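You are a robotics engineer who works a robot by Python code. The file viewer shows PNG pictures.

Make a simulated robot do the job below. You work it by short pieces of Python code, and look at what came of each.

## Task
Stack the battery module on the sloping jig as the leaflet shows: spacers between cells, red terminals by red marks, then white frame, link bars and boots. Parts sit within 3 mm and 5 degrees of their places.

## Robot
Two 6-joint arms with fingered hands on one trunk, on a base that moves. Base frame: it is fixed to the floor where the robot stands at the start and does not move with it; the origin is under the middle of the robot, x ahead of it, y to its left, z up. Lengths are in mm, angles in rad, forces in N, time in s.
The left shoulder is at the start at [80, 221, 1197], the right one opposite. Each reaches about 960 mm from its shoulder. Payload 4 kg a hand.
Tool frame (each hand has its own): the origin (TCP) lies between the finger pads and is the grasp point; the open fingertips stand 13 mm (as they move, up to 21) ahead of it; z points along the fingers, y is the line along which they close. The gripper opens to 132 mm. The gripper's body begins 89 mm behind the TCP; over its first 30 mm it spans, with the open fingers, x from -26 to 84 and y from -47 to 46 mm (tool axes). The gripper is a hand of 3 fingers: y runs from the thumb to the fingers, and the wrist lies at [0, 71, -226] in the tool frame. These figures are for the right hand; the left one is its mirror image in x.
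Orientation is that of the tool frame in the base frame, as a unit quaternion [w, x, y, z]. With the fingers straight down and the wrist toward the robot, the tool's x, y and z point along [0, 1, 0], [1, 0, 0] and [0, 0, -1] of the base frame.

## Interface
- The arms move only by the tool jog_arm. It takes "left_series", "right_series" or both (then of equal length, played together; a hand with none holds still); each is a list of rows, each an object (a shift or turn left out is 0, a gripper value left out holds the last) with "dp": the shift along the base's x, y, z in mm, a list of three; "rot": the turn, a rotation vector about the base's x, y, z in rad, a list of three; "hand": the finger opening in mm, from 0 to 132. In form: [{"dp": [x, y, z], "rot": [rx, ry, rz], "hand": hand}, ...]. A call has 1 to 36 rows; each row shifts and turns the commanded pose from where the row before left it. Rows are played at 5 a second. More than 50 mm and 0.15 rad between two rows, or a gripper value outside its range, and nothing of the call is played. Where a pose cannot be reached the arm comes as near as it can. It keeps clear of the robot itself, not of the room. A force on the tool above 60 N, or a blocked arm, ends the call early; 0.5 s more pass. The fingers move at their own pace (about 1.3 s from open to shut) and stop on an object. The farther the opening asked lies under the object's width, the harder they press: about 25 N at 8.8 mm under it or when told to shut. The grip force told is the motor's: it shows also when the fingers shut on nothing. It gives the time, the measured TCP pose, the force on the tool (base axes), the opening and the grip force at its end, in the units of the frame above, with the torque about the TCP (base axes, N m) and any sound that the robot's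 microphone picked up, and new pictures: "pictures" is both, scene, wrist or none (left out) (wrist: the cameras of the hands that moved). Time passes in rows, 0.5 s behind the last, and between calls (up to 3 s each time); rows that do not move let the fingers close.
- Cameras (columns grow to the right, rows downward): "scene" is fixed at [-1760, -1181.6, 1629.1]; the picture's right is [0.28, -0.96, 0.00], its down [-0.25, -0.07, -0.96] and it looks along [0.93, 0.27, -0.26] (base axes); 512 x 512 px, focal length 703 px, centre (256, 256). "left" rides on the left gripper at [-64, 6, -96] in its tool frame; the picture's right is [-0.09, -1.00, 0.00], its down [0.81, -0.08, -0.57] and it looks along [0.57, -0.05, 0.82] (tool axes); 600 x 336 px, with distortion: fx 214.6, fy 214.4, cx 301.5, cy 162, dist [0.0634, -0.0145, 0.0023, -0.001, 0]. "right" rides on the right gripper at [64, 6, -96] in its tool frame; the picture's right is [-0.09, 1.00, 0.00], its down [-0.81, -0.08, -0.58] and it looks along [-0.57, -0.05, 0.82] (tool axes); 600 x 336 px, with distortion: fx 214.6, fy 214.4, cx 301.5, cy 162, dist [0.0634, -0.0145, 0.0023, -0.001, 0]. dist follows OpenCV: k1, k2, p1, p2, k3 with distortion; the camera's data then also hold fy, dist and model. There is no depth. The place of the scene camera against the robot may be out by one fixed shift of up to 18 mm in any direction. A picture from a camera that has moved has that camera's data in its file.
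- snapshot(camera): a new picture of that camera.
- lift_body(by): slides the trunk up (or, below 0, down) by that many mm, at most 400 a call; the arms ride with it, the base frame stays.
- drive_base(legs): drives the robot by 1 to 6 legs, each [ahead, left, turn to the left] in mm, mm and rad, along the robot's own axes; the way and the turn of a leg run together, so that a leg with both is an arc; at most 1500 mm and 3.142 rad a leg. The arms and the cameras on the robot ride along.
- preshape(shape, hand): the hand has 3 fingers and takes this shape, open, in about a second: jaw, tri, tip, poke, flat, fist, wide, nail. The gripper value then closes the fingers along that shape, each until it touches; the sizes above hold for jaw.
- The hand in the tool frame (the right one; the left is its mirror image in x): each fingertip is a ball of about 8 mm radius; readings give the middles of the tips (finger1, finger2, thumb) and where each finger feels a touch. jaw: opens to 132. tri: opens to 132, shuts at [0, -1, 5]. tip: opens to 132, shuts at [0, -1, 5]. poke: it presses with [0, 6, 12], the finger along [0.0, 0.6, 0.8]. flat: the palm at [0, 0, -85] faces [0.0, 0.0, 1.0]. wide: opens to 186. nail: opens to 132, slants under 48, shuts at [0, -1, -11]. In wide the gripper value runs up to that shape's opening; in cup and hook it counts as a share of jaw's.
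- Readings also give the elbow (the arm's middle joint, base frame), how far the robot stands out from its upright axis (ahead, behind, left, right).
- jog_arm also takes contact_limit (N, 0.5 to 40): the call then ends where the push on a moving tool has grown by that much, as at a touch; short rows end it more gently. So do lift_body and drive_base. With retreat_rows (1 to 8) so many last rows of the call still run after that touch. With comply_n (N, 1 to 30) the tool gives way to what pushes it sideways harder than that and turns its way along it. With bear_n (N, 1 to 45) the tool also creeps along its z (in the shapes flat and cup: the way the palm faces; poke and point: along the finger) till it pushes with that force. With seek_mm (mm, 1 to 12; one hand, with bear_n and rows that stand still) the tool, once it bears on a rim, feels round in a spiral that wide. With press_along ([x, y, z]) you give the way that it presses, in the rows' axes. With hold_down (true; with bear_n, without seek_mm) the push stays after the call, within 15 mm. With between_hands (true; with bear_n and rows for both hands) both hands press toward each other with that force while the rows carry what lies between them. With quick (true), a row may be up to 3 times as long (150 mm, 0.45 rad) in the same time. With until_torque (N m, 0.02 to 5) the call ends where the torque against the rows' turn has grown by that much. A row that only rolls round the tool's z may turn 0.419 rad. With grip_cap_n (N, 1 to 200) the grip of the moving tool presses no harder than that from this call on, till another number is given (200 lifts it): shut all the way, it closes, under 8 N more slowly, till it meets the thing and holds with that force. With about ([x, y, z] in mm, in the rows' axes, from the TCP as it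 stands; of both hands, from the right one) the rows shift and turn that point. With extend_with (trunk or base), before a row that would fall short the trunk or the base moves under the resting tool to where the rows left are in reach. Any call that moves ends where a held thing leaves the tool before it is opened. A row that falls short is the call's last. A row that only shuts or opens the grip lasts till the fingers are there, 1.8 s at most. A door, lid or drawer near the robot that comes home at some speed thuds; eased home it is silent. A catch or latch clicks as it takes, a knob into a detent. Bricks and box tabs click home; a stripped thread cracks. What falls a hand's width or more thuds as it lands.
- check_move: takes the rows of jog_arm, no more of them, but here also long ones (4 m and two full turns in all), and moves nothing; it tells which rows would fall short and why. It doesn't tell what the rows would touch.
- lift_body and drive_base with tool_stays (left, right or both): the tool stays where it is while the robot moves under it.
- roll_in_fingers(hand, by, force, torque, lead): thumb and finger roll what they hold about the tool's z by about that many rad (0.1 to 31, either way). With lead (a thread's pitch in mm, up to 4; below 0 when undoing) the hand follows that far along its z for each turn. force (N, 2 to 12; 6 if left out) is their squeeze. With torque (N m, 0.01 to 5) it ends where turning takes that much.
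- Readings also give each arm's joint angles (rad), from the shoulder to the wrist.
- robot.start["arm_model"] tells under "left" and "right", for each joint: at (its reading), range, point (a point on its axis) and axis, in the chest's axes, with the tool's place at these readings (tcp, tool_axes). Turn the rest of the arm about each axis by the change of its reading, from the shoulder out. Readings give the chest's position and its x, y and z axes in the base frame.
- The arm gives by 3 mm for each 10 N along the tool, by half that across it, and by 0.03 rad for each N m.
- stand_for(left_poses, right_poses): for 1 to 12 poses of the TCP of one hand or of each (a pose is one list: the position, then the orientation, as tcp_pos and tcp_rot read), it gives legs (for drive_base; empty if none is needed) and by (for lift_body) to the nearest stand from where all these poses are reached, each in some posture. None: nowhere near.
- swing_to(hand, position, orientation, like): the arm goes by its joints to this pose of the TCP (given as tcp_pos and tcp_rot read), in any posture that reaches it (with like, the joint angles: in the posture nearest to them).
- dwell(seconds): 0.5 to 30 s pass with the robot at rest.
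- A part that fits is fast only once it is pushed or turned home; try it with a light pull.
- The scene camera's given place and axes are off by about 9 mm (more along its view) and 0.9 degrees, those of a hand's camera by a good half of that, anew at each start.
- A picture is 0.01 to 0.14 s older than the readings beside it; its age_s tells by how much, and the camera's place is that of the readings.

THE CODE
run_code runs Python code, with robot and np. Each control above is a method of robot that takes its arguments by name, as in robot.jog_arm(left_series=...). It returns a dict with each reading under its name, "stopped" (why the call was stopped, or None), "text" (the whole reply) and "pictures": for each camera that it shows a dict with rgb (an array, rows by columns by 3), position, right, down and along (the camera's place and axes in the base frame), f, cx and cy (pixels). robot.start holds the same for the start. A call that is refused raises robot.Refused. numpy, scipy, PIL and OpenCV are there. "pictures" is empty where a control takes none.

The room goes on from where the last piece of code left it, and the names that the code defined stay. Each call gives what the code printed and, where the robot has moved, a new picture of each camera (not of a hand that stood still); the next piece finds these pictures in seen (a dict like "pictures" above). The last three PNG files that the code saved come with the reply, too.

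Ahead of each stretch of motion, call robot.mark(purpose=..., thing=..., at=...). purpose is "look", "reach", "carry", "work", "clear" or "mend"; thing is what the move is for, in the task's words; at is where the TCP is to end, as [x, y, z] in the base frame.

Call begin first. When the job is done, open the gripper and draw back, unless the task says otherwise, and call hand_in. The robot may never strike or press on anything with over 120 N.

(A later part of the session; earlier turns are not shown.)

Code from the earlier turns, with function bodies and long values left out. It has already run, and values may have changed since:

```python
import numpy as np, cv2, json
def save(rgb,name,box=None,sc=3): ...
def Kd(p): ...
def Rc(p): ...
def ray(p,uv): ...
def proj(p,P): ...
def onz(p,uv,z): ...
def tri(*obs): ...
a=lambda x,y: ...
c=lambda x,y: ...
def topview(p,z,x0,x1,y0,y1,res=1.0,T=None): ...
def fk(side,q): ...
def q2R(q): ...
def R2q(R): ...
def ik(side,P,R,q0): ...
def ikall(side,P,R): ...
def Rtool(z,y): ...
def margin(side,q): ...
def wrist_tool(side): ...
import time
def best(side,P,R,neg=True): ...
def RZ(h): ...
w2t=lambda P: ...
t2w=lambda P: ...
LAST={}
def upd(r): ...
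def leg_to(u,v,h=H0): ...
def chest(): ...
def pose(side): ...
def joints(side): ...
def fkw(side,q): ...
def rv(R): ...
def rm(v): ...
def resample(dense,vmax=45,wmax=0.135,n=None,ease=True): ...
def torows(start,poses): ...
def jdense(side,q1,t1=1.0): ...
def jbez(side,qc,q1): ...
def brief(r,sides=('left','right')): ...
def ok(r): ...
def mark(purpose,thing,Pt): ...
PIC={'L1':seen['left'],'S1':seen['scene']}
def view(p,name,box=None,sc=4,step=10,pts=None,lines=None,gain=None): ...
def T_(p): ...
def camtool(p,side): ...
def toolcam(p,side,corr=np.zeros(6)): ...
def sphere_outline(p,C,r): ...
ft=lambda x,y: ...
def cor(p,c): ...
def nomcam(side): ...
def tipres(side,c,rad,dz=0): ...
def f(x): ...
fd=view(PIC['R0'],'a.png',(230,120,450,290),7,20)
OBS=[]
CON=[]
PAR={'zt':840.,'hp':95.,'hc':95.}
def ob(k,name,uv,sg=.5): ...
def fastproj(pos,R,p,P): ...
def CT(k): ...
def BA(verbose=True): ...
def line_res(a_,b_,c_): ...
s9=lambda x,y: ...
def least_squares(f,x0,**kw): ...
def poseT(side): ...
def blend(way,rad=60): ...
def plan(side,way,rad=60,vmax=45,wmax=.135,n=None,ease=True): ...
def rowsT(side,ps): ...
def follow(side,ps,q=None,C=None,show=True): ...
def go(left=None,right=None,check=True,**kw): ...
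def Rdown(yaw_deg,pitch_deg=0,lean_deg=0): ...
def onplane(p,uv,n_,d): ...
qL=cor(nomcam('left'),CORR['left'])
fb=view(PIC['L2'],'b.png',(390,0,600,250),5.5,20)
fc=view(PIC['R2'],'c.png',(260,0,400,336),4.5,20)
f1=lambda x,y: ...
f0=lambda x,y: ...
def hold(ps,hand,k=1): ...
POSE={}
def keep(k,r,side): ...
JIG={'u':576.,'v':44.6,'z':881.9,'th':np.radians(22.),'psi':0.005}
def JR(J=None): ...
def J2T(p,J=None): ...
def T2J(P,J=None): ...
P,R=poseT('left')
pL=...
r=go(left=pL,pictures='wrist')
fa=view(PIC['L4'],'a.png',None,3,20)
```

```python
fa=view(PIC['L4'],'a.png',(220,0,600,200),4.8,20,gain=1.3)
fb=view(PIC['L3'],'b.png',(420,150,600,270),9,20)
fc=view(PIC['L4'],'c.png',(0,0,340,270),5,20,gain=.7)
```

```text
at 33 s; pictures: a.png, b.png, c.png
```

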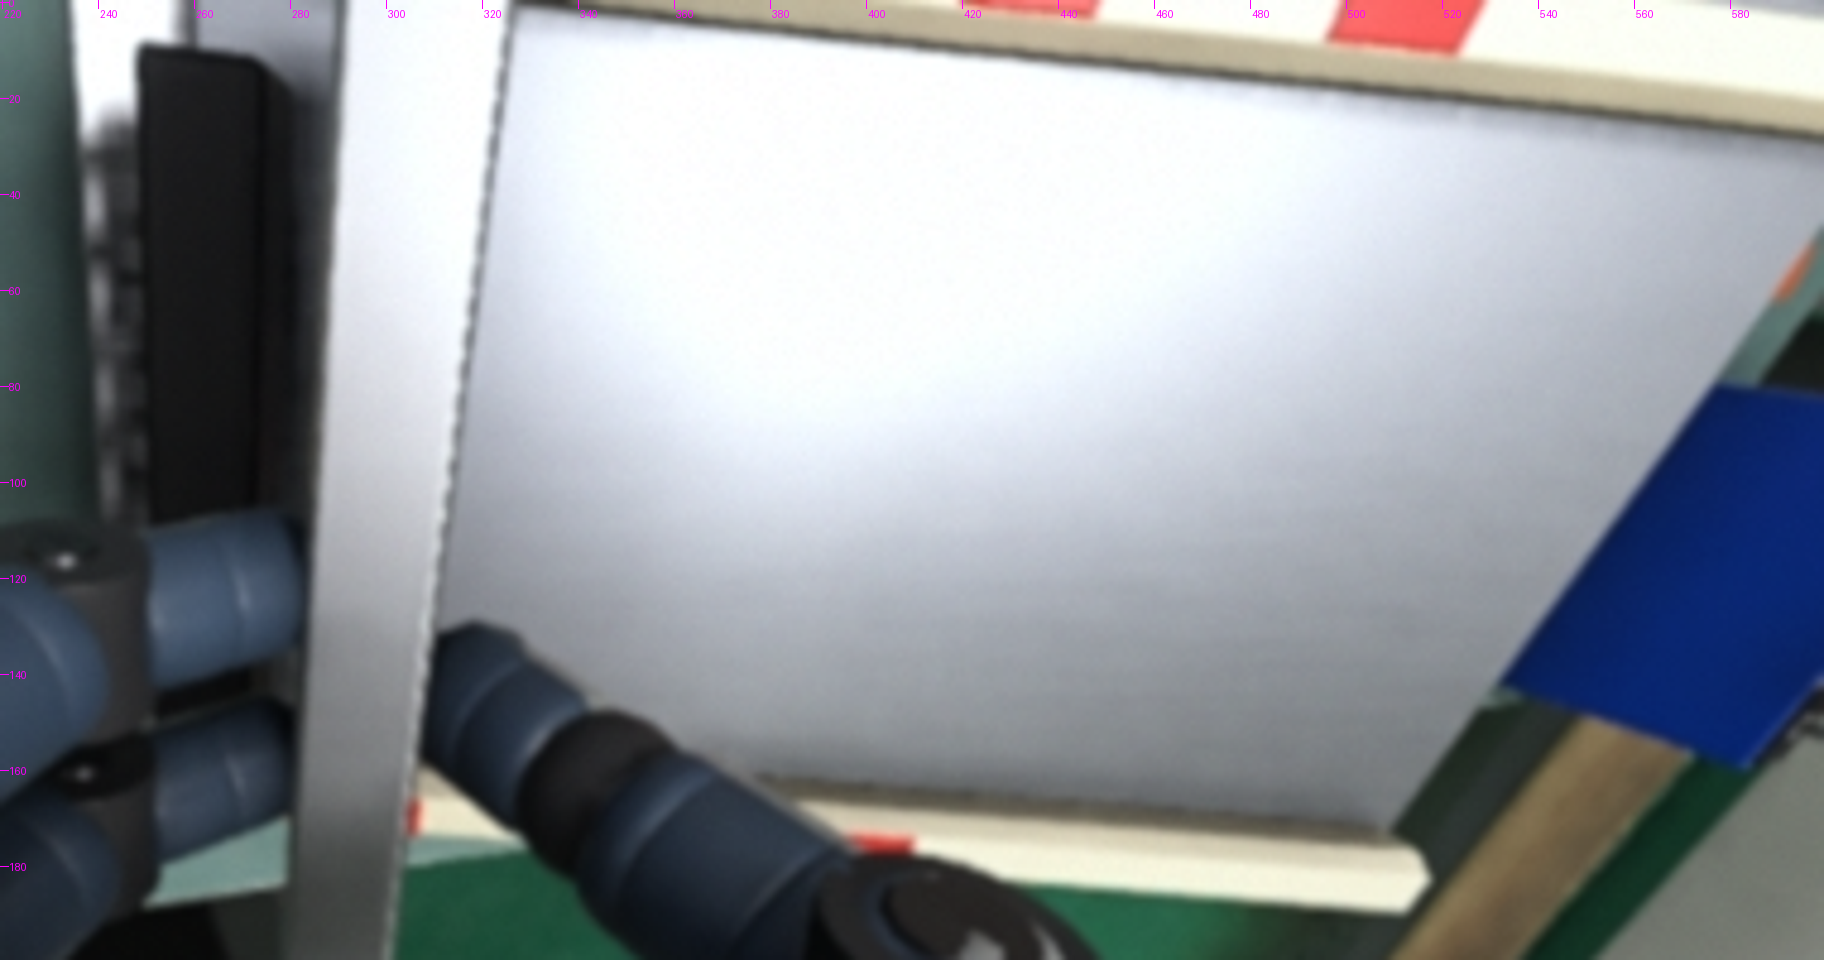

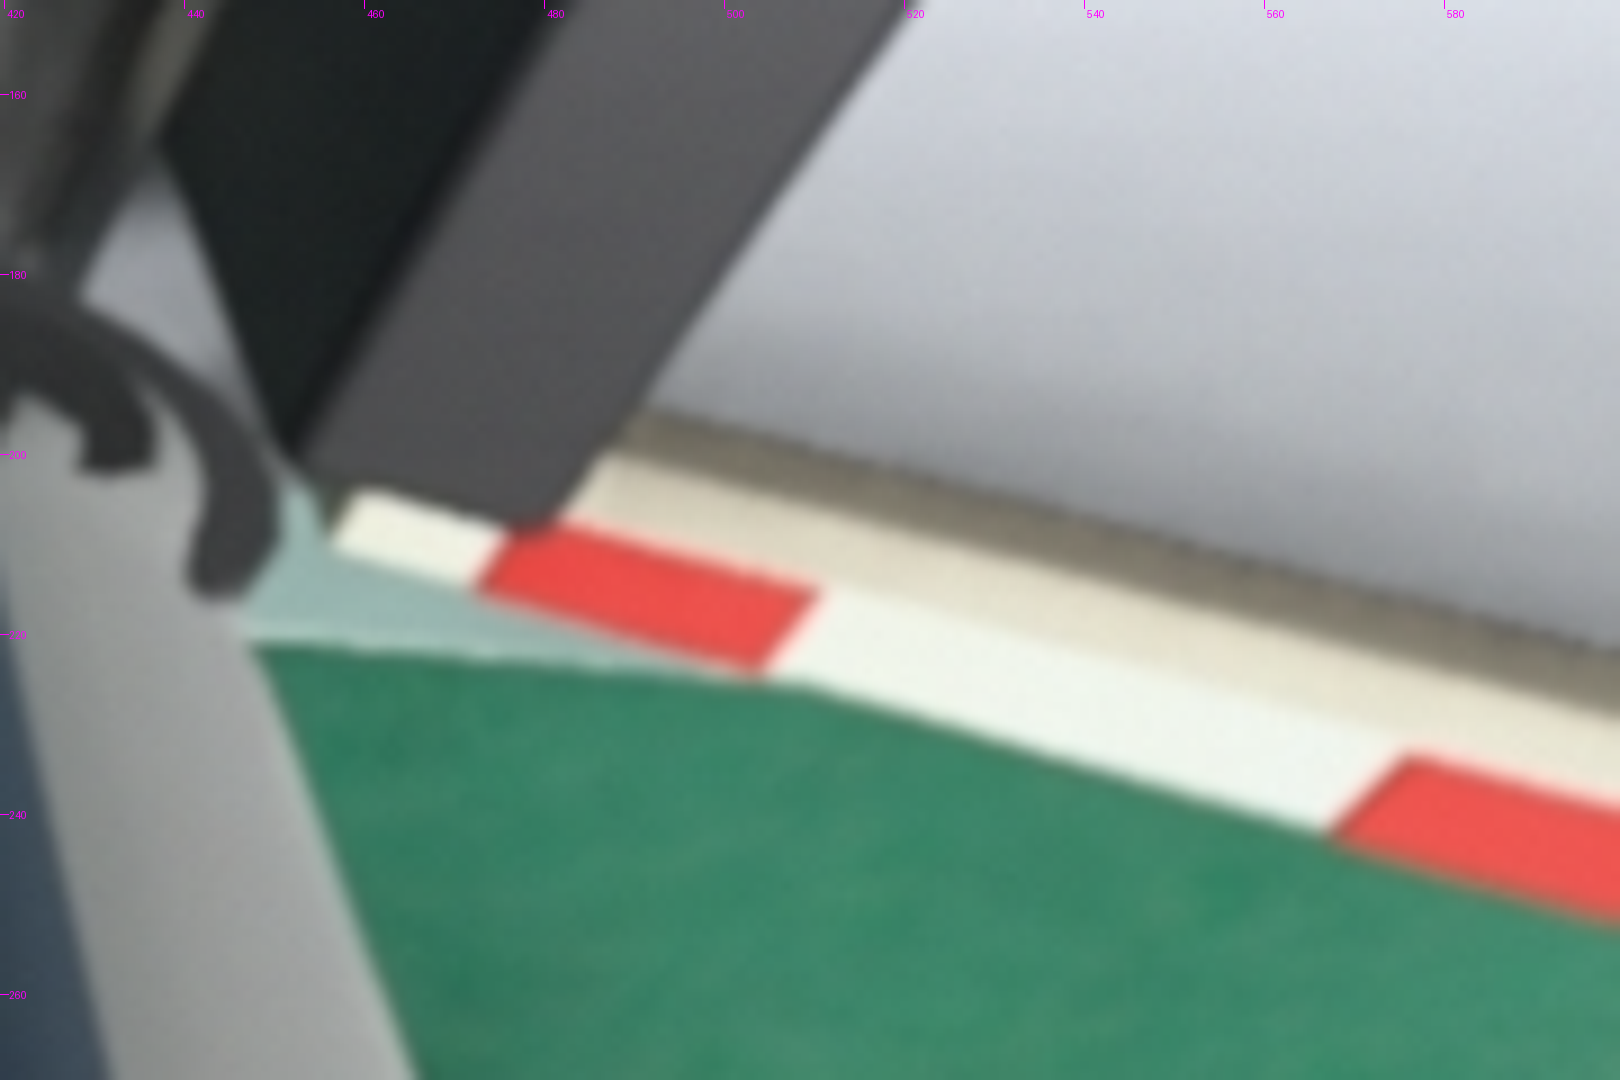

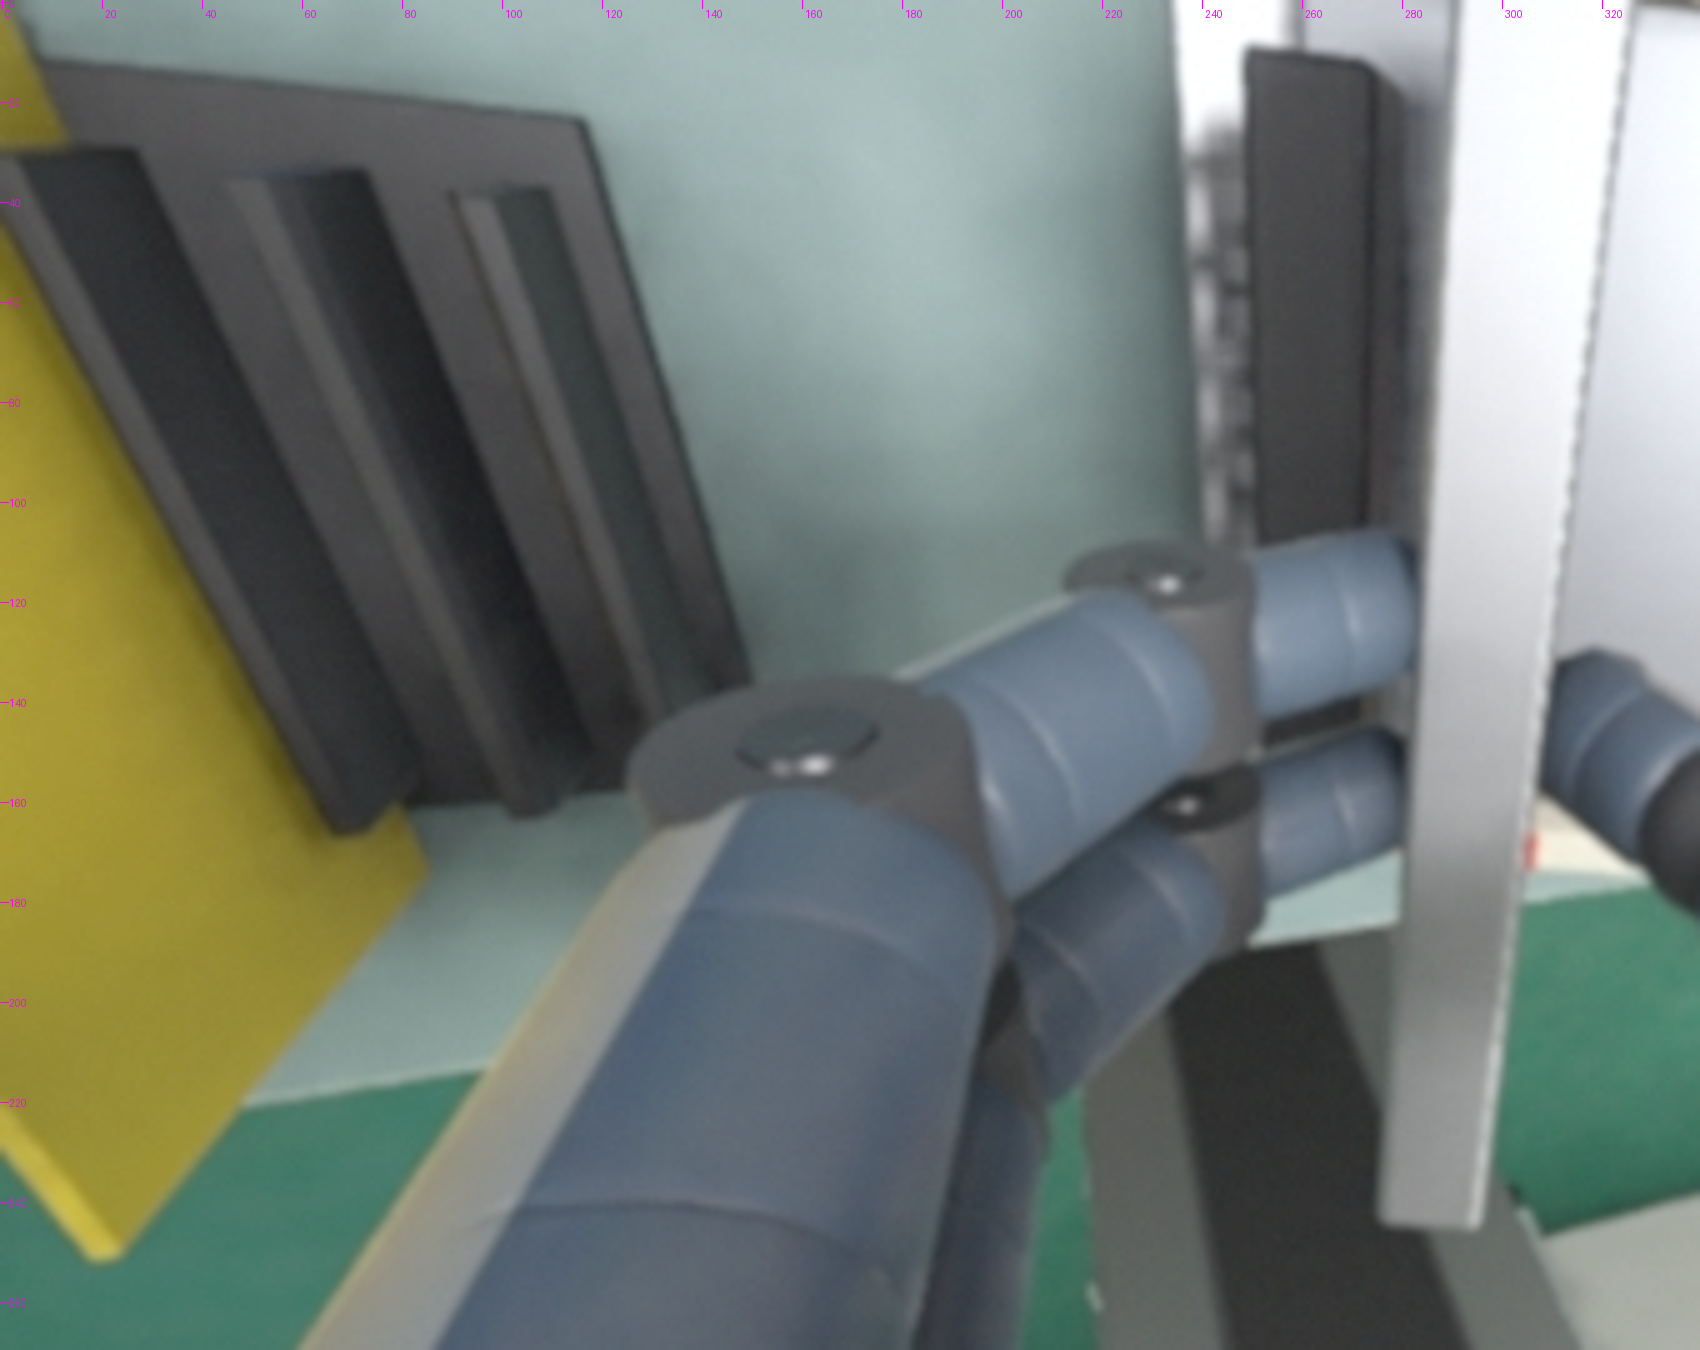

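```python
f3=lambda x,y:(x/3-.5,y/3-.5)
PAR.update(ju=576.,jv=44.6,jz=881.9,th=22.,psi=.3,a0=74.,a1=78.,a2=89.,h1=6.,h2=12.,m0=25.,mp=30.,mw=20.,sa=59.,sh=50.,st=16.)
def Jp(p): return {'u':p['ju'],'v':p['jv'],'z':p['jz'],'th':np.radians(p['th']),'psi':np.radians(p['psi'])}
def jmodel(nm,p):
    k=nm[2:]
    if k[0]=='s' and k[1] in 'tb': return [p['sa']*(1 if k[2]=='F' else -1),-p['st'] if k[3]=='L' else 0,p['sh'] if k[1]=='t' else 0]
    if k[0]=='m':
        i=int(k[1]);sg=-1 if i%2 else 1
        return [sg*(p['a1'] if k[2]=='i' else p['a2']),p['m0']+p['mp']*(i-1)+p['mw']/2*(1 if k[3]=='r' else -1),p['h2']]
    if k=='rch': return [p['a0'],None,p['h1']]
    sg=1 if k[2]=='F' else -1
    return {'ft':[sg*p['a0'],None,0],'cb':[sg*p['a0'],None,p['h1']],'ct':[sg*p['a1'],None,p['h2']],'ot':[sg*p['a2'],None,p['h2']]}[k[:2]]
def jcon(D,p):
    J=Jp(p);M=JR(J);O=np.array([J['u'],J['v'],J['z']]);out=[]
    for nm in D:
        if nm.startswith('j_'):
            x=(D[nm]-O)@M;out+=[(x[i]-m)/.15 for i,m in enumerate(jmodel(nm,p)) if m is not None]
    return out
CON.append(jcon)
for nm,u in [('j_m5il',(1257,1269)),('j_m5ir',(1431,1293)),('j_m5ol',(1237,1321)),('j_m5or',(1408,1350)),('j_m2ol',(1002,175)),('j_m2or',(1185,172)),('j_m2il',(977,251)),('j_m2ir',(1154,252)),('j_ftF1',(1400,306)),('j_cbF1',(1400,290)),('j_ftN1',(1400,1240))]: ob('L1',nm,f1(*u))
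f2=lambda x,y:(x/5.5+390-.5,y/5.5-.5)
for nm,u in [('j_ftF2',(1100,74)),('j_cbF2',(1100,49)),('j_ftN2',(1100,1179)),('j_cbN2',(1100,1207)),('j_sbNL',(128,915))]: ob('L2',nm,f2(*u))
for nm,u in [('j_m1ol',(472,592)),('j_m1ir',(824,593)),('j_m1or',(762,682)),('j_m3il',(1409,753)),('j_m3ol',(1327,838)),('j_sbNL',(158,145)),('j_stNL',(293,465)),('j_stNR',(548,540)),('j_ftN3',(1200,540)),('j_cbN3',(1200,605))]: ob('L3',nm,fb(*u),1 if nm[2]=='s' else .5)
for nm,u in [('j_stFL',(139,44)),('j_stFR',(263,59)),('j_sbFR',(291,92)),('j_m6il',(1325,41)),('j_m6ir',(1458,56)),('j_m4ir',(1094,20)),('j_m5ir',(915,838)),('j_m1ir',(421,801)),('j_m1or',(418,836)),('j_ftF4',(1000,52)),('j_cbF4',(1000,43)),('j_ctF4',(1750,92)),('j_ftN4',(1100,801)),('j_cbN4',(1100,824)),('j_otN4',(1300,905))]: ob('L4',nm,fa(*u))
ob('L4','e7',fc(300,1100));CON.append(lambda D,p:[(D['e7'][2]-p['zt'])/.2,line_res(D['e1'],D['e4'],D['e7'])])
ob('L4','s5n',fc(104,1258));ob('L3','s5n',f3(672,727));ob('L3','s4n',f3(74,704));ob('L2','s4n',f3(197,643));ob('L2','s3n',f3(10,635))
ob('L4','rkFR',fc(584,119));ob('L3','rkFR',f3(997,70));ob('L2','rkFR',(712/5.5+189.5,303/5.5-.5))
ob('L4','s5bn',fc(429,877));ob('L2','s5bf',(385/5.5+189.5,180/5.5-.5))
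PAR['hsb']=4.
CON.append(lambda D,p:[(D[k][2]-p['zt']-p['hsb'])/.2 for k in('s5bn','s5bf','rkFR')]+[(D['s5bn'][0]-D['s5n'][0])/.4,(D['s5bf'][0]-D['s5f'][0])/.4])
ob('L3','PRnl',f3(829,735),1);ob('L3','PRnr',f3(888,738),1)
t=time.time();BA(('s','PR','rk','jb'));print(time.time()-t)
```

```text
left [-1.51 11.9  -4.43] [ 0.86  1.75 -0.48] +- [1.11 1.29 1.68] [0.17 0.36 0.18]
right [1.47 4.25 0.32] [-0.6   0.24 -0.12] +- [0.63 1.25 1.69] [0.15 0.16 0.11]
scene [-4.93 -9.05 32.78] [-0.25  0.33 -0.41] +- [ 9.54 10.21 13.58] [0.26 0.24 0.35]
{'zt': (852.42, 2.62), 'hp': (88.74, 2.21), 'hc': (89.03, 0.78), 'hs': (116.59, 4.26), 'ju': (581.49, 0.93), 'jv': (49.39, 1.36), 'jz': (898.46, 3.61), 'th': (22.19, 0.41), 'psi': (1.01, 0.26), 'a0': (70.63, 0.63), 'a1': (75.28, 0.61), 'a2': (85.11, 0.69), 'h1': (8.76, 0.9), 'h2': (14.47, 1.29), 'm0': (28.1, 0.5), 'mp': (28.67, 0.24), 'mw': (20.82, 0.25), 'sa': (54.95, 0.53), 'sh': (52.01, 1.23), 'st': (14.98, 0.32), 'hsb': (28.62, 3.75)} tip [ 7.28 -5.45] cost 890.4
  big L1 PRfl [-0.52  1.61]
  big L1 PRfr [-0.83  1.27]
  big L1 s3n [-35.13 -12.26]
  big L1 s4n [-37.11 -12.45]
  big L1 s5n [ 9.27 -4.67]
  big L1 j_m1ir [ 1.22 -0.33]
  big L1 j_rch [1.36 0.49]
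  big L2 s5n [-0.28  1.4 ]
  big L2 j_stFL [-0.11 -2.15]
  big L2 j_stFR [-0.09 -2.13]
  big L2 j_m1or [-0.34  1.31]
  big L2 s4n [ 6.11 -0.7 ]
  big L3 j_sbNL [-0.12 -1.48]
  big L3 j_stNL [-0.32 -1.31]
  big L3 j_stNR [ 0.01 -1.79]
  big L3 j_ftN3 [-0.21  1.42]
  big L3 s5n [1.14 4.88]
  big L3 s4n [-0.13  6.93]
  big L3 rkFR [ 1.21 -0.81]
  big L3 PRnl [ 2.02 -9.17]
  big L3 PRnr [ 0.64 -9.36]
  big L4 j_cbF4 [-0.09  1.22]
  big L4 j_ftN4 [-0.08  1.22]
  big L4 rkFR [-3.32  2.33]
  big L4 s5bn [-0.06 -1.88]
  big R0 C_tnl [ 2.19 -1.07]
  big R0 A_tfr [-2.01  0.13]
  big R0 B_tnl [ 1.91 -2.04]
  big S0 jbFR [-0.34  1.83]
  big S0 e4 [-0.16 -1.44]
   PRfl [629.3 192.2 941.2] [1.2 0.7 2.8]
   PRfr [630.3 179.5 941.2] [1.1 0.8 2.8]
   PRnl [483.7 188.2 941.2] [1.2 0.7 2.8]
   PRnr [483.9 175.6 941.2] [1.2 0.8 2.8]
   jbBL [680.7  74.6 858. ] [1.4 1.5 2.7]
   jbFL [480.7  71.1 858. ] [1.1 1.3 2.7]
   jbFR [ 480.9 -245.3  858. ] [1.7 2.1 2.7]
   rkFR [614.3 165.6 880.9] [1.1 0.9 4.5]
   s1f [620.9 371.7 969. ] [1.7 2.3 4.7]
   s1n [491.6 368.2 969. ] [1.9 2.4 4.7]
   s2f [621.8 336.8 969. ] [1.6 1.7 4.7]
   s2n [491.9 333.4 969. ] [1.9 1.7 4.7]
   s3f [622.6 301.6 969. ] [1.5 1.2 4.7]
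   s3n [503.4 335.1 969.2] [3.  5.6 4.7]
   s4f [623.7 266.3 969. ] [1.5 0.9 4.7]
   s4n [503.8 303.8 969. ] [3.  5.2 4.7]
   s5bf [624.5 217.1 881. ] [1.3 1.1 4.5]
   s5bn [497.6 212.6 881.1] [1.7 1.3 4.5]
   s5f [624.5 230.3 969. ] [1.3 1.  4.6]
   s5n [498.4 216.8 964.1] [1.6 1.  3.2]
12.301594018936157
at 33 s; pictures: none, as the robot has not moved
```

```python
def rmob(k,*names):
    OBS[:]=[o for o in OBS if not(o[0]==k and o[1] in names)]
rmob('L2','s4n','s3n');rmob('L3','s4n','PRnl','PRnr')
ob('L2','s3n',f3(197,643));ob('L2','s2n',f3(10,635));ob('L3','s3n',f3(74,704))
BA(('s','PR','rk','jb'))
```

```text
left [ 0.73  8.98 -1.92] [ 0.48  0.9  -0.28] +- [0.85 0.98 1.25] [0.13 0.26 0.16]
right [1.21 2.41 2.56] [-0.49  0.28 -0.11] +- [0.6  0.98 1.29] [0.15 0.15 0.11]
scene [-8.54 -8.57 29.33] [-0.34  0.41 -0.44] +- [ 9.86 10.14 13.  ] [0.26 0.24 0.35]
{'zt': (848.1, 2.04), 'hp': (86.98, 2.07), 'hc': (89.25, 0.77), 'hs': (103.31, 2.08), 'ju': (579.84, 0.76), 'jv': (45.46, 1.06), 'jz': (886.74, 2.51), 'th': (21.49, 0.33), 'psi': (0.68, 0.21), 'a0': (72.76, 0.48), 'a1': (76.73, 0.44), 'a2': (86.75, 0.5), 'h1': (10.05, 0.8), 'h2': (17.48, 1.1), 'm0': (27.93, 0.43), 'mp': (29.36, 0.18), 'mw': (21.27, 0.22), 'sa': (56.9, 0.42), 'sh': (54.19, 1.1), 'st': (15.61, 0.3), 'hsb': (15.91, 2.85)} tip [ 7.5  -2.48] cost 402.6
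  big L1 s2n [-19.04  -5.82]
  big L1 s3n [-20.93  -5.8 ]
  big L1 s5n [ 3.74 -2.31]
  big L2 s5n [-2.25  0.81]
  big L3 j_sbNL [ 0.08 -1.36]
  big L3 s5n [1.24 1.56]
  big L3 rkFR [ 1.32 -0.58]
  big L3 s3n [-0.33  1.35]
  big L4 rkFR [-2.1   0.75]
  big L4 s5bn [-0.06 -1.39]
  big R0 C_tnl [ 2.21 -0.95]
  big R0 A_tfr [-1.95  0.28]
  big R0 B_tnl [ 1.93 -1.89]
  big S0 jbFR [-0.36  1.65]
  big S0 e4 [-0.38 -1.23]
   PRfl [631.  192.2 935.1] [0.8 0.7 2.1]
   PRfr [631.6 179.3 935.1] [0.8 0.7 2.1]
   PRnl [481.5 189.3 935.1] [1.2 0.7 2.1]
   PRnr [481.8 176.4 935.1] [1.2 0.7 2.1]
   jbBL [679.1  75.7 854. ] [1.2 1.4 2.2]
   jbFL [479.5  72.7 854. ] [1.  1.1 2.2]
   jbFR [ 480.4 -244.6  854. ] [1.7 2.1 2.2]
   rkFR [615.7 165.7 863.9] [0.8 0.8 3.2]
   s1f [625.8 380.  951.4] [1.1 1.3 2.3]
   s1n [486.3 377.7 951.4] [1.2 1.3 2.3]
   s2f [626.4 342.4 951.4] [1.  1.  2.3]
   s2n [492.1 360.7 951.6] [1.6 2.8 2.3]
   s3f [626.8 304.4 951.4] [1.  0.9 2.3]
   s3n [492.5 326.  951.9] [1.5 2.2 2.3]
   s4f [627.6 266.5 951.4] [0.9 0.8 2.3]
   s4n [487.1 264.3 951.4] [1.1 0.8 2.3]
   s5bf [627.7 220.5 864. ] [0.9 0.9 3.2]
   s5bn [490.6 218.1 864.1] [1.4 1.2 3.2]
   s5f [627.9 228.1 951.5] [0.9 0.8 2.3]
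   s5n [491.2 222.  951.2] [1.4 1.  2.3]
at 33 s; pictures: none, as the robot has not moved
```

```python
rmob('L2','s2n','s3n');rmob('L3','s3n')
ob('L2','s2n',f3(197,643));ob('L2','s1n',f3(10,635));ob('L3','s2n',f3(74,704))
BA(('s','PR','rk','jb'))
```

```text
left [3.38 5.79 1.03] [ 0.1  -0.1  -0.18] +- [0.51 0.79 0.98] [0.11 0.14 0.13]
right [0.71 0.55 4.75] [-0.35  0.42 -0.09] +- [0.58 0.84 1.07] [0.14 0.15 0.11]
scene [-10.63  -3.22  28.27] [-0.24  0.45 -0.09] +- [10.05  9.55 12.7 ] [0.25 0.25 0.33]
{'zt': (843.54, 1.8), 'hp': (93.76, 1.76), 'hc': (89.45, 0.77), 'hs': (93.7, 1.64), 'ju': (577.57, 0.61), 'jv': (41.03, 0.91), 'jz': (872.6, 1.92), 'th': (20.64, 0.24), 'psi': (0.37, 0.16), 'a0': (75.36, 0.4), 'a1': (78.69, 0.36), 'a2': (88.9, 0.41), 'h1': (11.53, 0.75), 'h2': (20.6, 0.99), 'm0': (27.88, 0.41), 'mp': (30.27, 0.15), 'mw': (21.92, 0.21), 'sa': (59.37, 0.35), 'sh': (56.42, 1.04), 'st': (16.38, 0.29), 'hsb': (2.28, 2.14)} tip [7.97 0.27] cost 82.1
  big L1 s5n [-1.63  0.24]
  big L2 s5n [-2.74  0.07]
  big R0 C_tnl [ 2.19 -0.84]
  big R0 e4 [-1.37  0.75]
  big R0 A_tfr [-2.07  0.58]
  big R0 B_tnl [ 1.91 -1.68]
  big S0 jbFR [-0.36  1.96]
   PRfl [629.7 192.7 937.3] [0.7 0.6 1.6]
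   PRfr [630.2 180.2 937.3] [0.7 0.6 1.6]
   PRnl [484.3 191.4 937.3] [0.9 0.6 1.6]
   PRnr [484.6 178.9 937.3] [0.9 0.6 1.6]
   jbBL [676.3  77.8 851.2] [1.  1.3 2. ]
   jbFL [478.4  75.2 851.2] [0.9 1.  2. ]
   jbFR [ 479.9 -242.5  851.2] [1.7 2.1 2. ]
   rkFR [616.7 166.  845.8] [0.6 0.6 2.2]
   s1f [629.7 385.5 937.2] [0.9 0.9 1.5]
   s1n [482.9 384.8 937.2] [0.9 1.  1.5]
   s2f [629.9 345.8 937.2] [0.9 0.8 1.5]
   s2n [483.  344.8 937.2] [0.8 0.9 1.5]
   s3f [629.9 306.  937.2] [0.8 0.8 1.5]
   s3n [483.2 305.1 937.2] [1.  0.9 1.5]
   s4f [630.3 266.4 937.2] [0.8 0.7 1.5]
   s4n [483.2 265.3 937.2] [0.9 0.8 1.5]
   s5bf [630.3 225.  845.8] [0.7 0.8 2.2]
   s5bn [483.  224.3 845.9] [0.9 0.8 2.2]
   s5f [630.4 226.3 937.2] [0.7 0.7 1.5]
   s5n [483.4 227.4 937.3] [0.8 0.6 1.5]
at 33 s; pictures: none, as the robot has not moved
```

```python
OBS[:]=[(o[0],'s5n2',o[2],o[3]) if (o[1]=='s5n' and o[0] in('L3','L4')) else o for o in OBS]
CON.append(lambda D,p:(D['s5n2'][2]-p['zt']-p['hs'])/.2)
CON.append(lambda D,p:(p['th']-20)/.4)
BA('s5');JIG.update(Jp(PAR))
P3,R3=POSE['L3']
G={'left':None,'right':None}   # held part: (bottom centre, axes) in the tool frame; axes = across, +v side, up
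Rp=RZ(np.radians(.4))@rm([-np.radians(.7),0,0])
G['left']=(R3.T@(np.array([558.0,187.5,937.3])-Rp@[0,0,91]-P3),R3.T@Rp)
def RJ(alpha=0): return RZ(JIG['psi'])@rm([-(JIG['th']-np.radians(alpha)),0,0])
def tcp_for(side,Pb,Rp,hand=None):
    b,A=G[side];R=Rp@A.T;return (np.array(Pb,float)-R@b,R,hand)
def held(side):
    P,R=poseT(side);b,A=G[side];return P+R@b,R@A
print(G['left'],T2J(held('left')[0]))
pL=plan('left',[tcp_for('left',J2T([0,8.0,24]),RJ()),tcp_for('left',J2T([0,7.0,8]),RJ()),tcp_for('left',J2T([0,7.0,-3]),RJ())],8,5,.05,ease=False)
mark('carry','end plate',pL[-1][0])
r=go(left=pL,contact_limit=4,pictures='wrist');print(T2J(held('left')[0]),LAST['left_moment'])
keep('L5',r,'left');fa=view(PIC['L5'],'a.png',None,3,20)
```

```text
left [3.34 5.81 0.99] [ 0.08 -0.08 -0.15] +- [0.51 0.78 0.97] [0.11 0.14 0.13]
right [0.74 0.55 4.72] [-0.35  0.41 -0.1 ] +- [0.58 0.84 1.07] [0.14 0.15 0.11]
scene [-10.9   -3.48  28.19] [-0.25  0.46 -0.1 ] +- [10.09  9.56 12.7 ] [0.25 0.25 0.33]
{'zt': (843.67, 1.79), 'hp': (93.3, 1.77), 'hc': (89.43, 0.77), 'hs': (92.79, 1.65), 'ju': (577.52, 0.61), 'jv': (41.24, 0.89), 'jz': (873.17, 1.91), 'th': (20.6, 0.22), 'psi': (0.34, 0.16), 'a0': (75.22, 0.4), 'a1': (78.58, 0.36), 'a2': (88.77, 0.41), 'h1': (11.47, 0.75), 'h2': (20.48, 0.98), 'm0': (27.86, 0.41), 'mp': (30.26, 0.15), 'mw': (21.91, 0.21), 'sa': (59.26, 0.35), 'sh': (56.12, 1.02), 'st': (16.34, 0.29), 'hsb': (1.94, 2.06)} tip [7.97 0.24] cost 67.5
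  big R0 C_tnl [ 2.19 -0.84]
  big R0 e4 [-1.43  0.75]
  big R0 A_tfr [-2.05  0.57]
  big R0 B_tnl [ 1.92 -1.69]
  big S0 jbFR [-0.37  1.9 ]
   s5bf [630.4 224.7 845.6] [0.7 0.8 2.1]
   s5bn [482.6 224.6 845.6] [0.9 0.8 2.1]
   s5f [630.4 226.  936.5] [0.7 0.7 1.5]
   s5n [482.9 225.2 936.4] [0.8 0.6 1.5]
   s5n2 [482.5 228.5 936.5] [0.9 0.6 1.5]
(array([ 5.18, -0.17, 84.77]), array([[-1.  ,  0.  , -0.09],
       [ 0.  ,  1.  ,  0.01],
       [ 0.09,  0.01, -1.  ]])) [ 0.88 20.86 40.94]
left T [575.9  69.1 970.5] z [0.092, -0.349, -0.933] y [-0.006, 0.936, -0.351] F [ 1.1  0.2 -2.1] open 10.8 grip 24.7 q [-0.01 -0.1   0.    1.64  1.06 -1.46  1.49] touch [[-11.9, 6.8, 4.7], [12.5, 7.4, 4.4], [0.6, -7.7, 3.5]]
t 34.9 base [106.0, -80.0, -0.655] chest [106.5, -84.3, 1583.4] stopped stopped in row 9 (left hand): the force on the tool changed by as much as was asked; the commanded pose now lies on the row's line, as far along as the tool got
  >> left joints allow a turn about the tool's z of: [1.047, -1.222]
  >> stops so far: 1
  >> stopped in row 9 (left hand): the force on the tool changed by as much as was asked; the commanded pose now lies on the row's line, as far along as the tool got
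[ 0.97  8.27 16.03] [0.01, -0.09, 0.02]
at 35 s; pictures: scene, left, a.png
```

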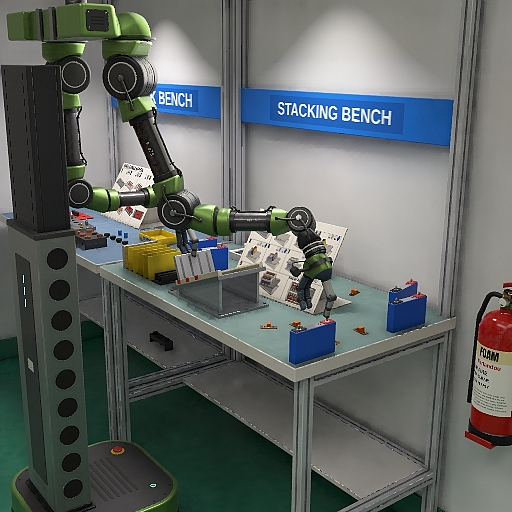

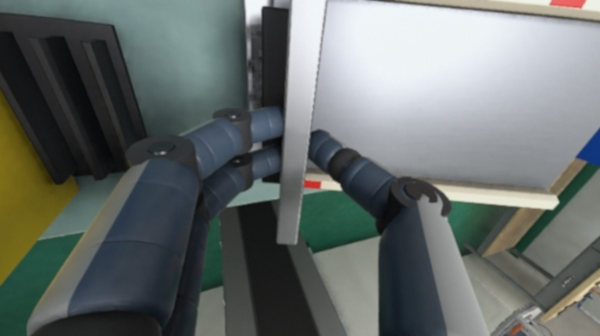

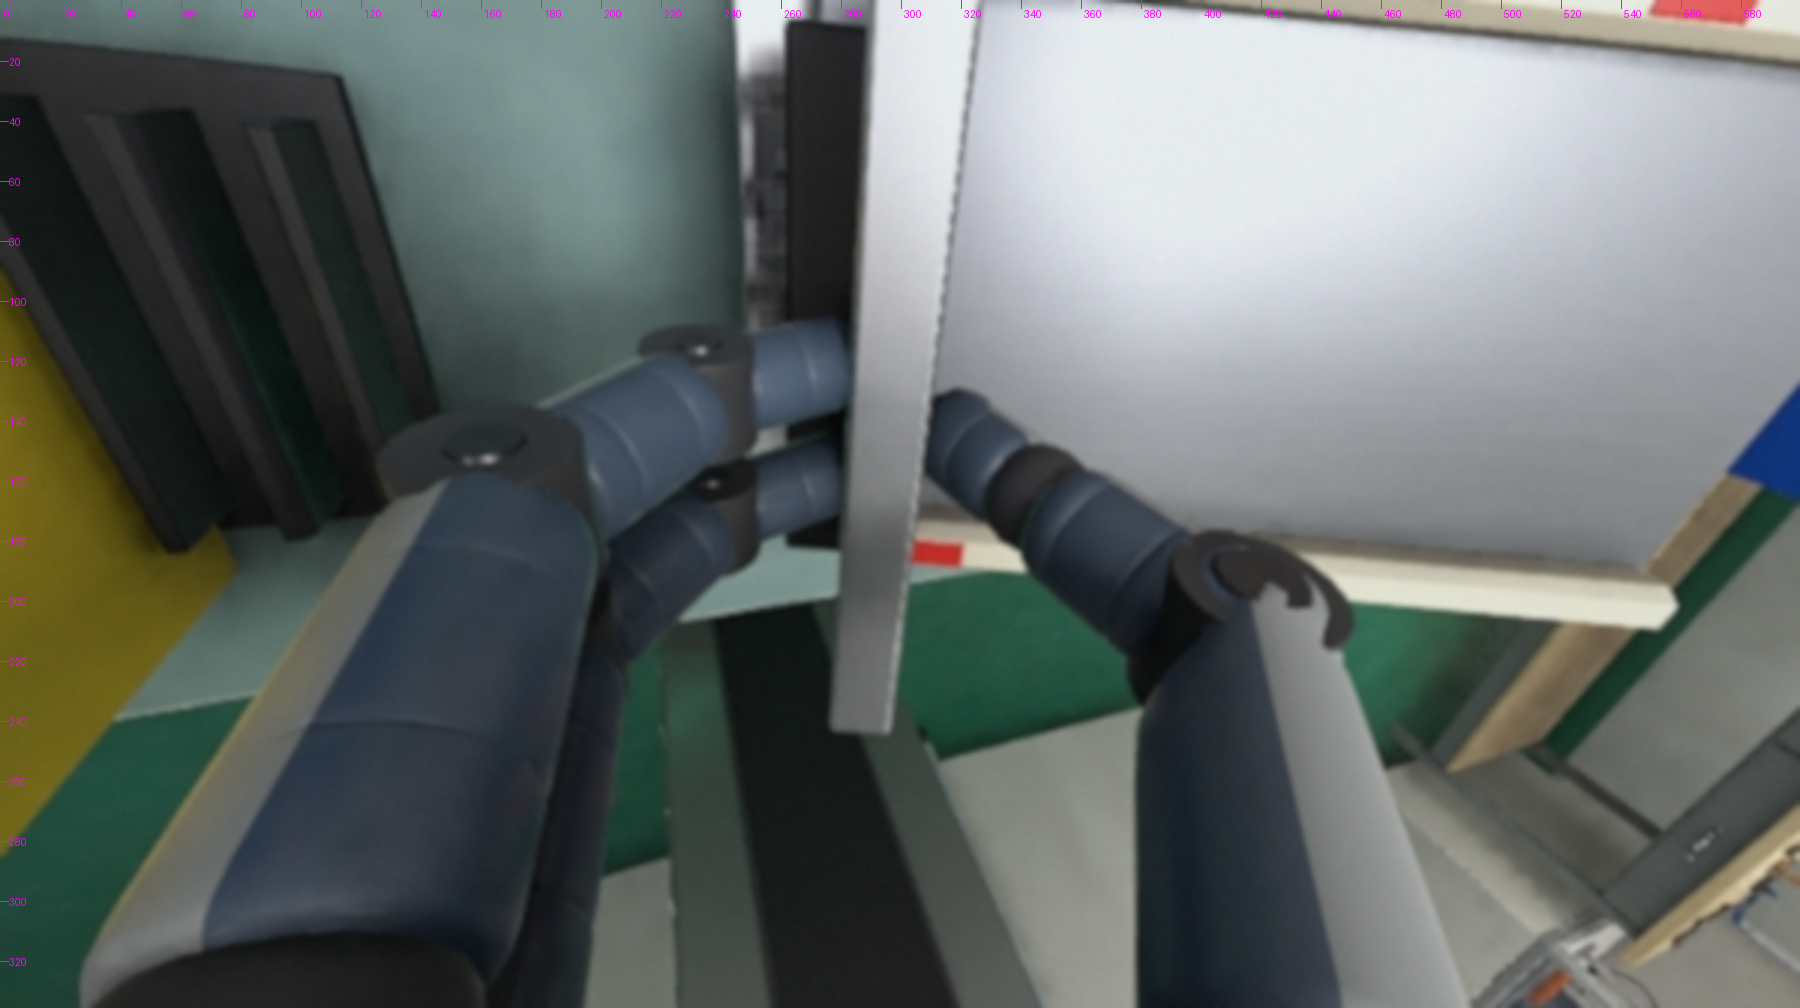

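```python
r=robot.dwell(seconds=1.0);brief(r,['left']);print(w2t(r['left_moment']));print(r['text'][-400:])
def boxlines(p,Pb,R,dims):
    a_,b_,h_=dims;c=lambda i,j,k:np.array(Pb)+R@[i*a_/2,j*b_/2,k*h_]
    E=[[c(-1,-1,k),c(1,-1,k),c(1,1,k),c(-1,1,k),c(-1,-1,k)] for k in(0,1)]+[[c(i,j,0),c(i,j,1)] for i in(-1,1) for j in(-1,1)]
    out=[]
    for e in E:
        pts=np.concatenate([np.linspace(e[i],e[i+1],12) for i in range(len(e)-1)]);out.append(proj(p,pts))
    return out
def jiglines(p):
    out=[];q=PAR
    for sg in(-1,1):
        for a_,h_ in((q['a0'],0),(q['a0'],q['h1']),(q['a1'],q['h2']),(q['a2'],q['h2'])):
            out.append(proj(p,J2T([[sg*a_,s_,h_] for s_ in np.linspace(8,280,30)])))
    return out+boxlines(p,J2T([0,-q['st']/2,0]),RJ(),(2*q['sa'],q['st'],q['sh']))
PIC['S5']=robot.snapshot(camera='scene')['pictures']['scene']
view(PIC['L5'],'a.png',(220,0,600,260),4.5,20,lines=jiglines(CT('L5'))+boxlines(CT('L5'),*held('left'),(146,12.5,91)))
view(PIC['S5'],'b.png',(155,225,275,325),12,20,lines=jiglines(CT('S5'))+boxlines(CT('S5'),*held('left'),(146,12.5,91)))
view(PIC['S5'],'c.png',(155,225,275,325),12,20)
```

```text
left T [576.1  69.2 970.4] z [0.092, -0.349, -0.933] y [-0.006, 0.936, -0.351] F [ 0.8 -0.3 -3.3] open 10.9 grip 24.8 q [-0.01 -0.1   0.    1.64  1.06 -1.46  1.49] touch [[-11.6, 7.4, 5.0], [11.7, 7.0, 4.2], [-0.7, -6.9, 3.2]]
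t 35.9 base [106.0, -80.0, -0.655] chest [107.0, -84.4, 1583.4] stopped None
  >> stops so far: 1
[ 0.04 -0.06  0.01]
.3], [0.0, -41.2, 3.6]]
right_joint angles: [0.855, 0.253, 0.0, 1.375, -0.482, -1.114, -2.33]
right_elbow: [41.6, -435.1, 1231.1]
trunk travel left (down, up): [-836.0, 4.0]
robot x, y, heading: [106.0, -80.0, -0.655]
stands out: [520.0, 290.0, 292.0, 723.0]
chest position: [107.0, -84.4, 1583.4]
chest axes: [[0.7919, -0.6106, -0.002], [0.6106, 0.7919, 0.001], [0.001, -0.002, 1.0]]
stops so far: 1
at 36 s; pictures: scene, a.png, b.png, c.png
```

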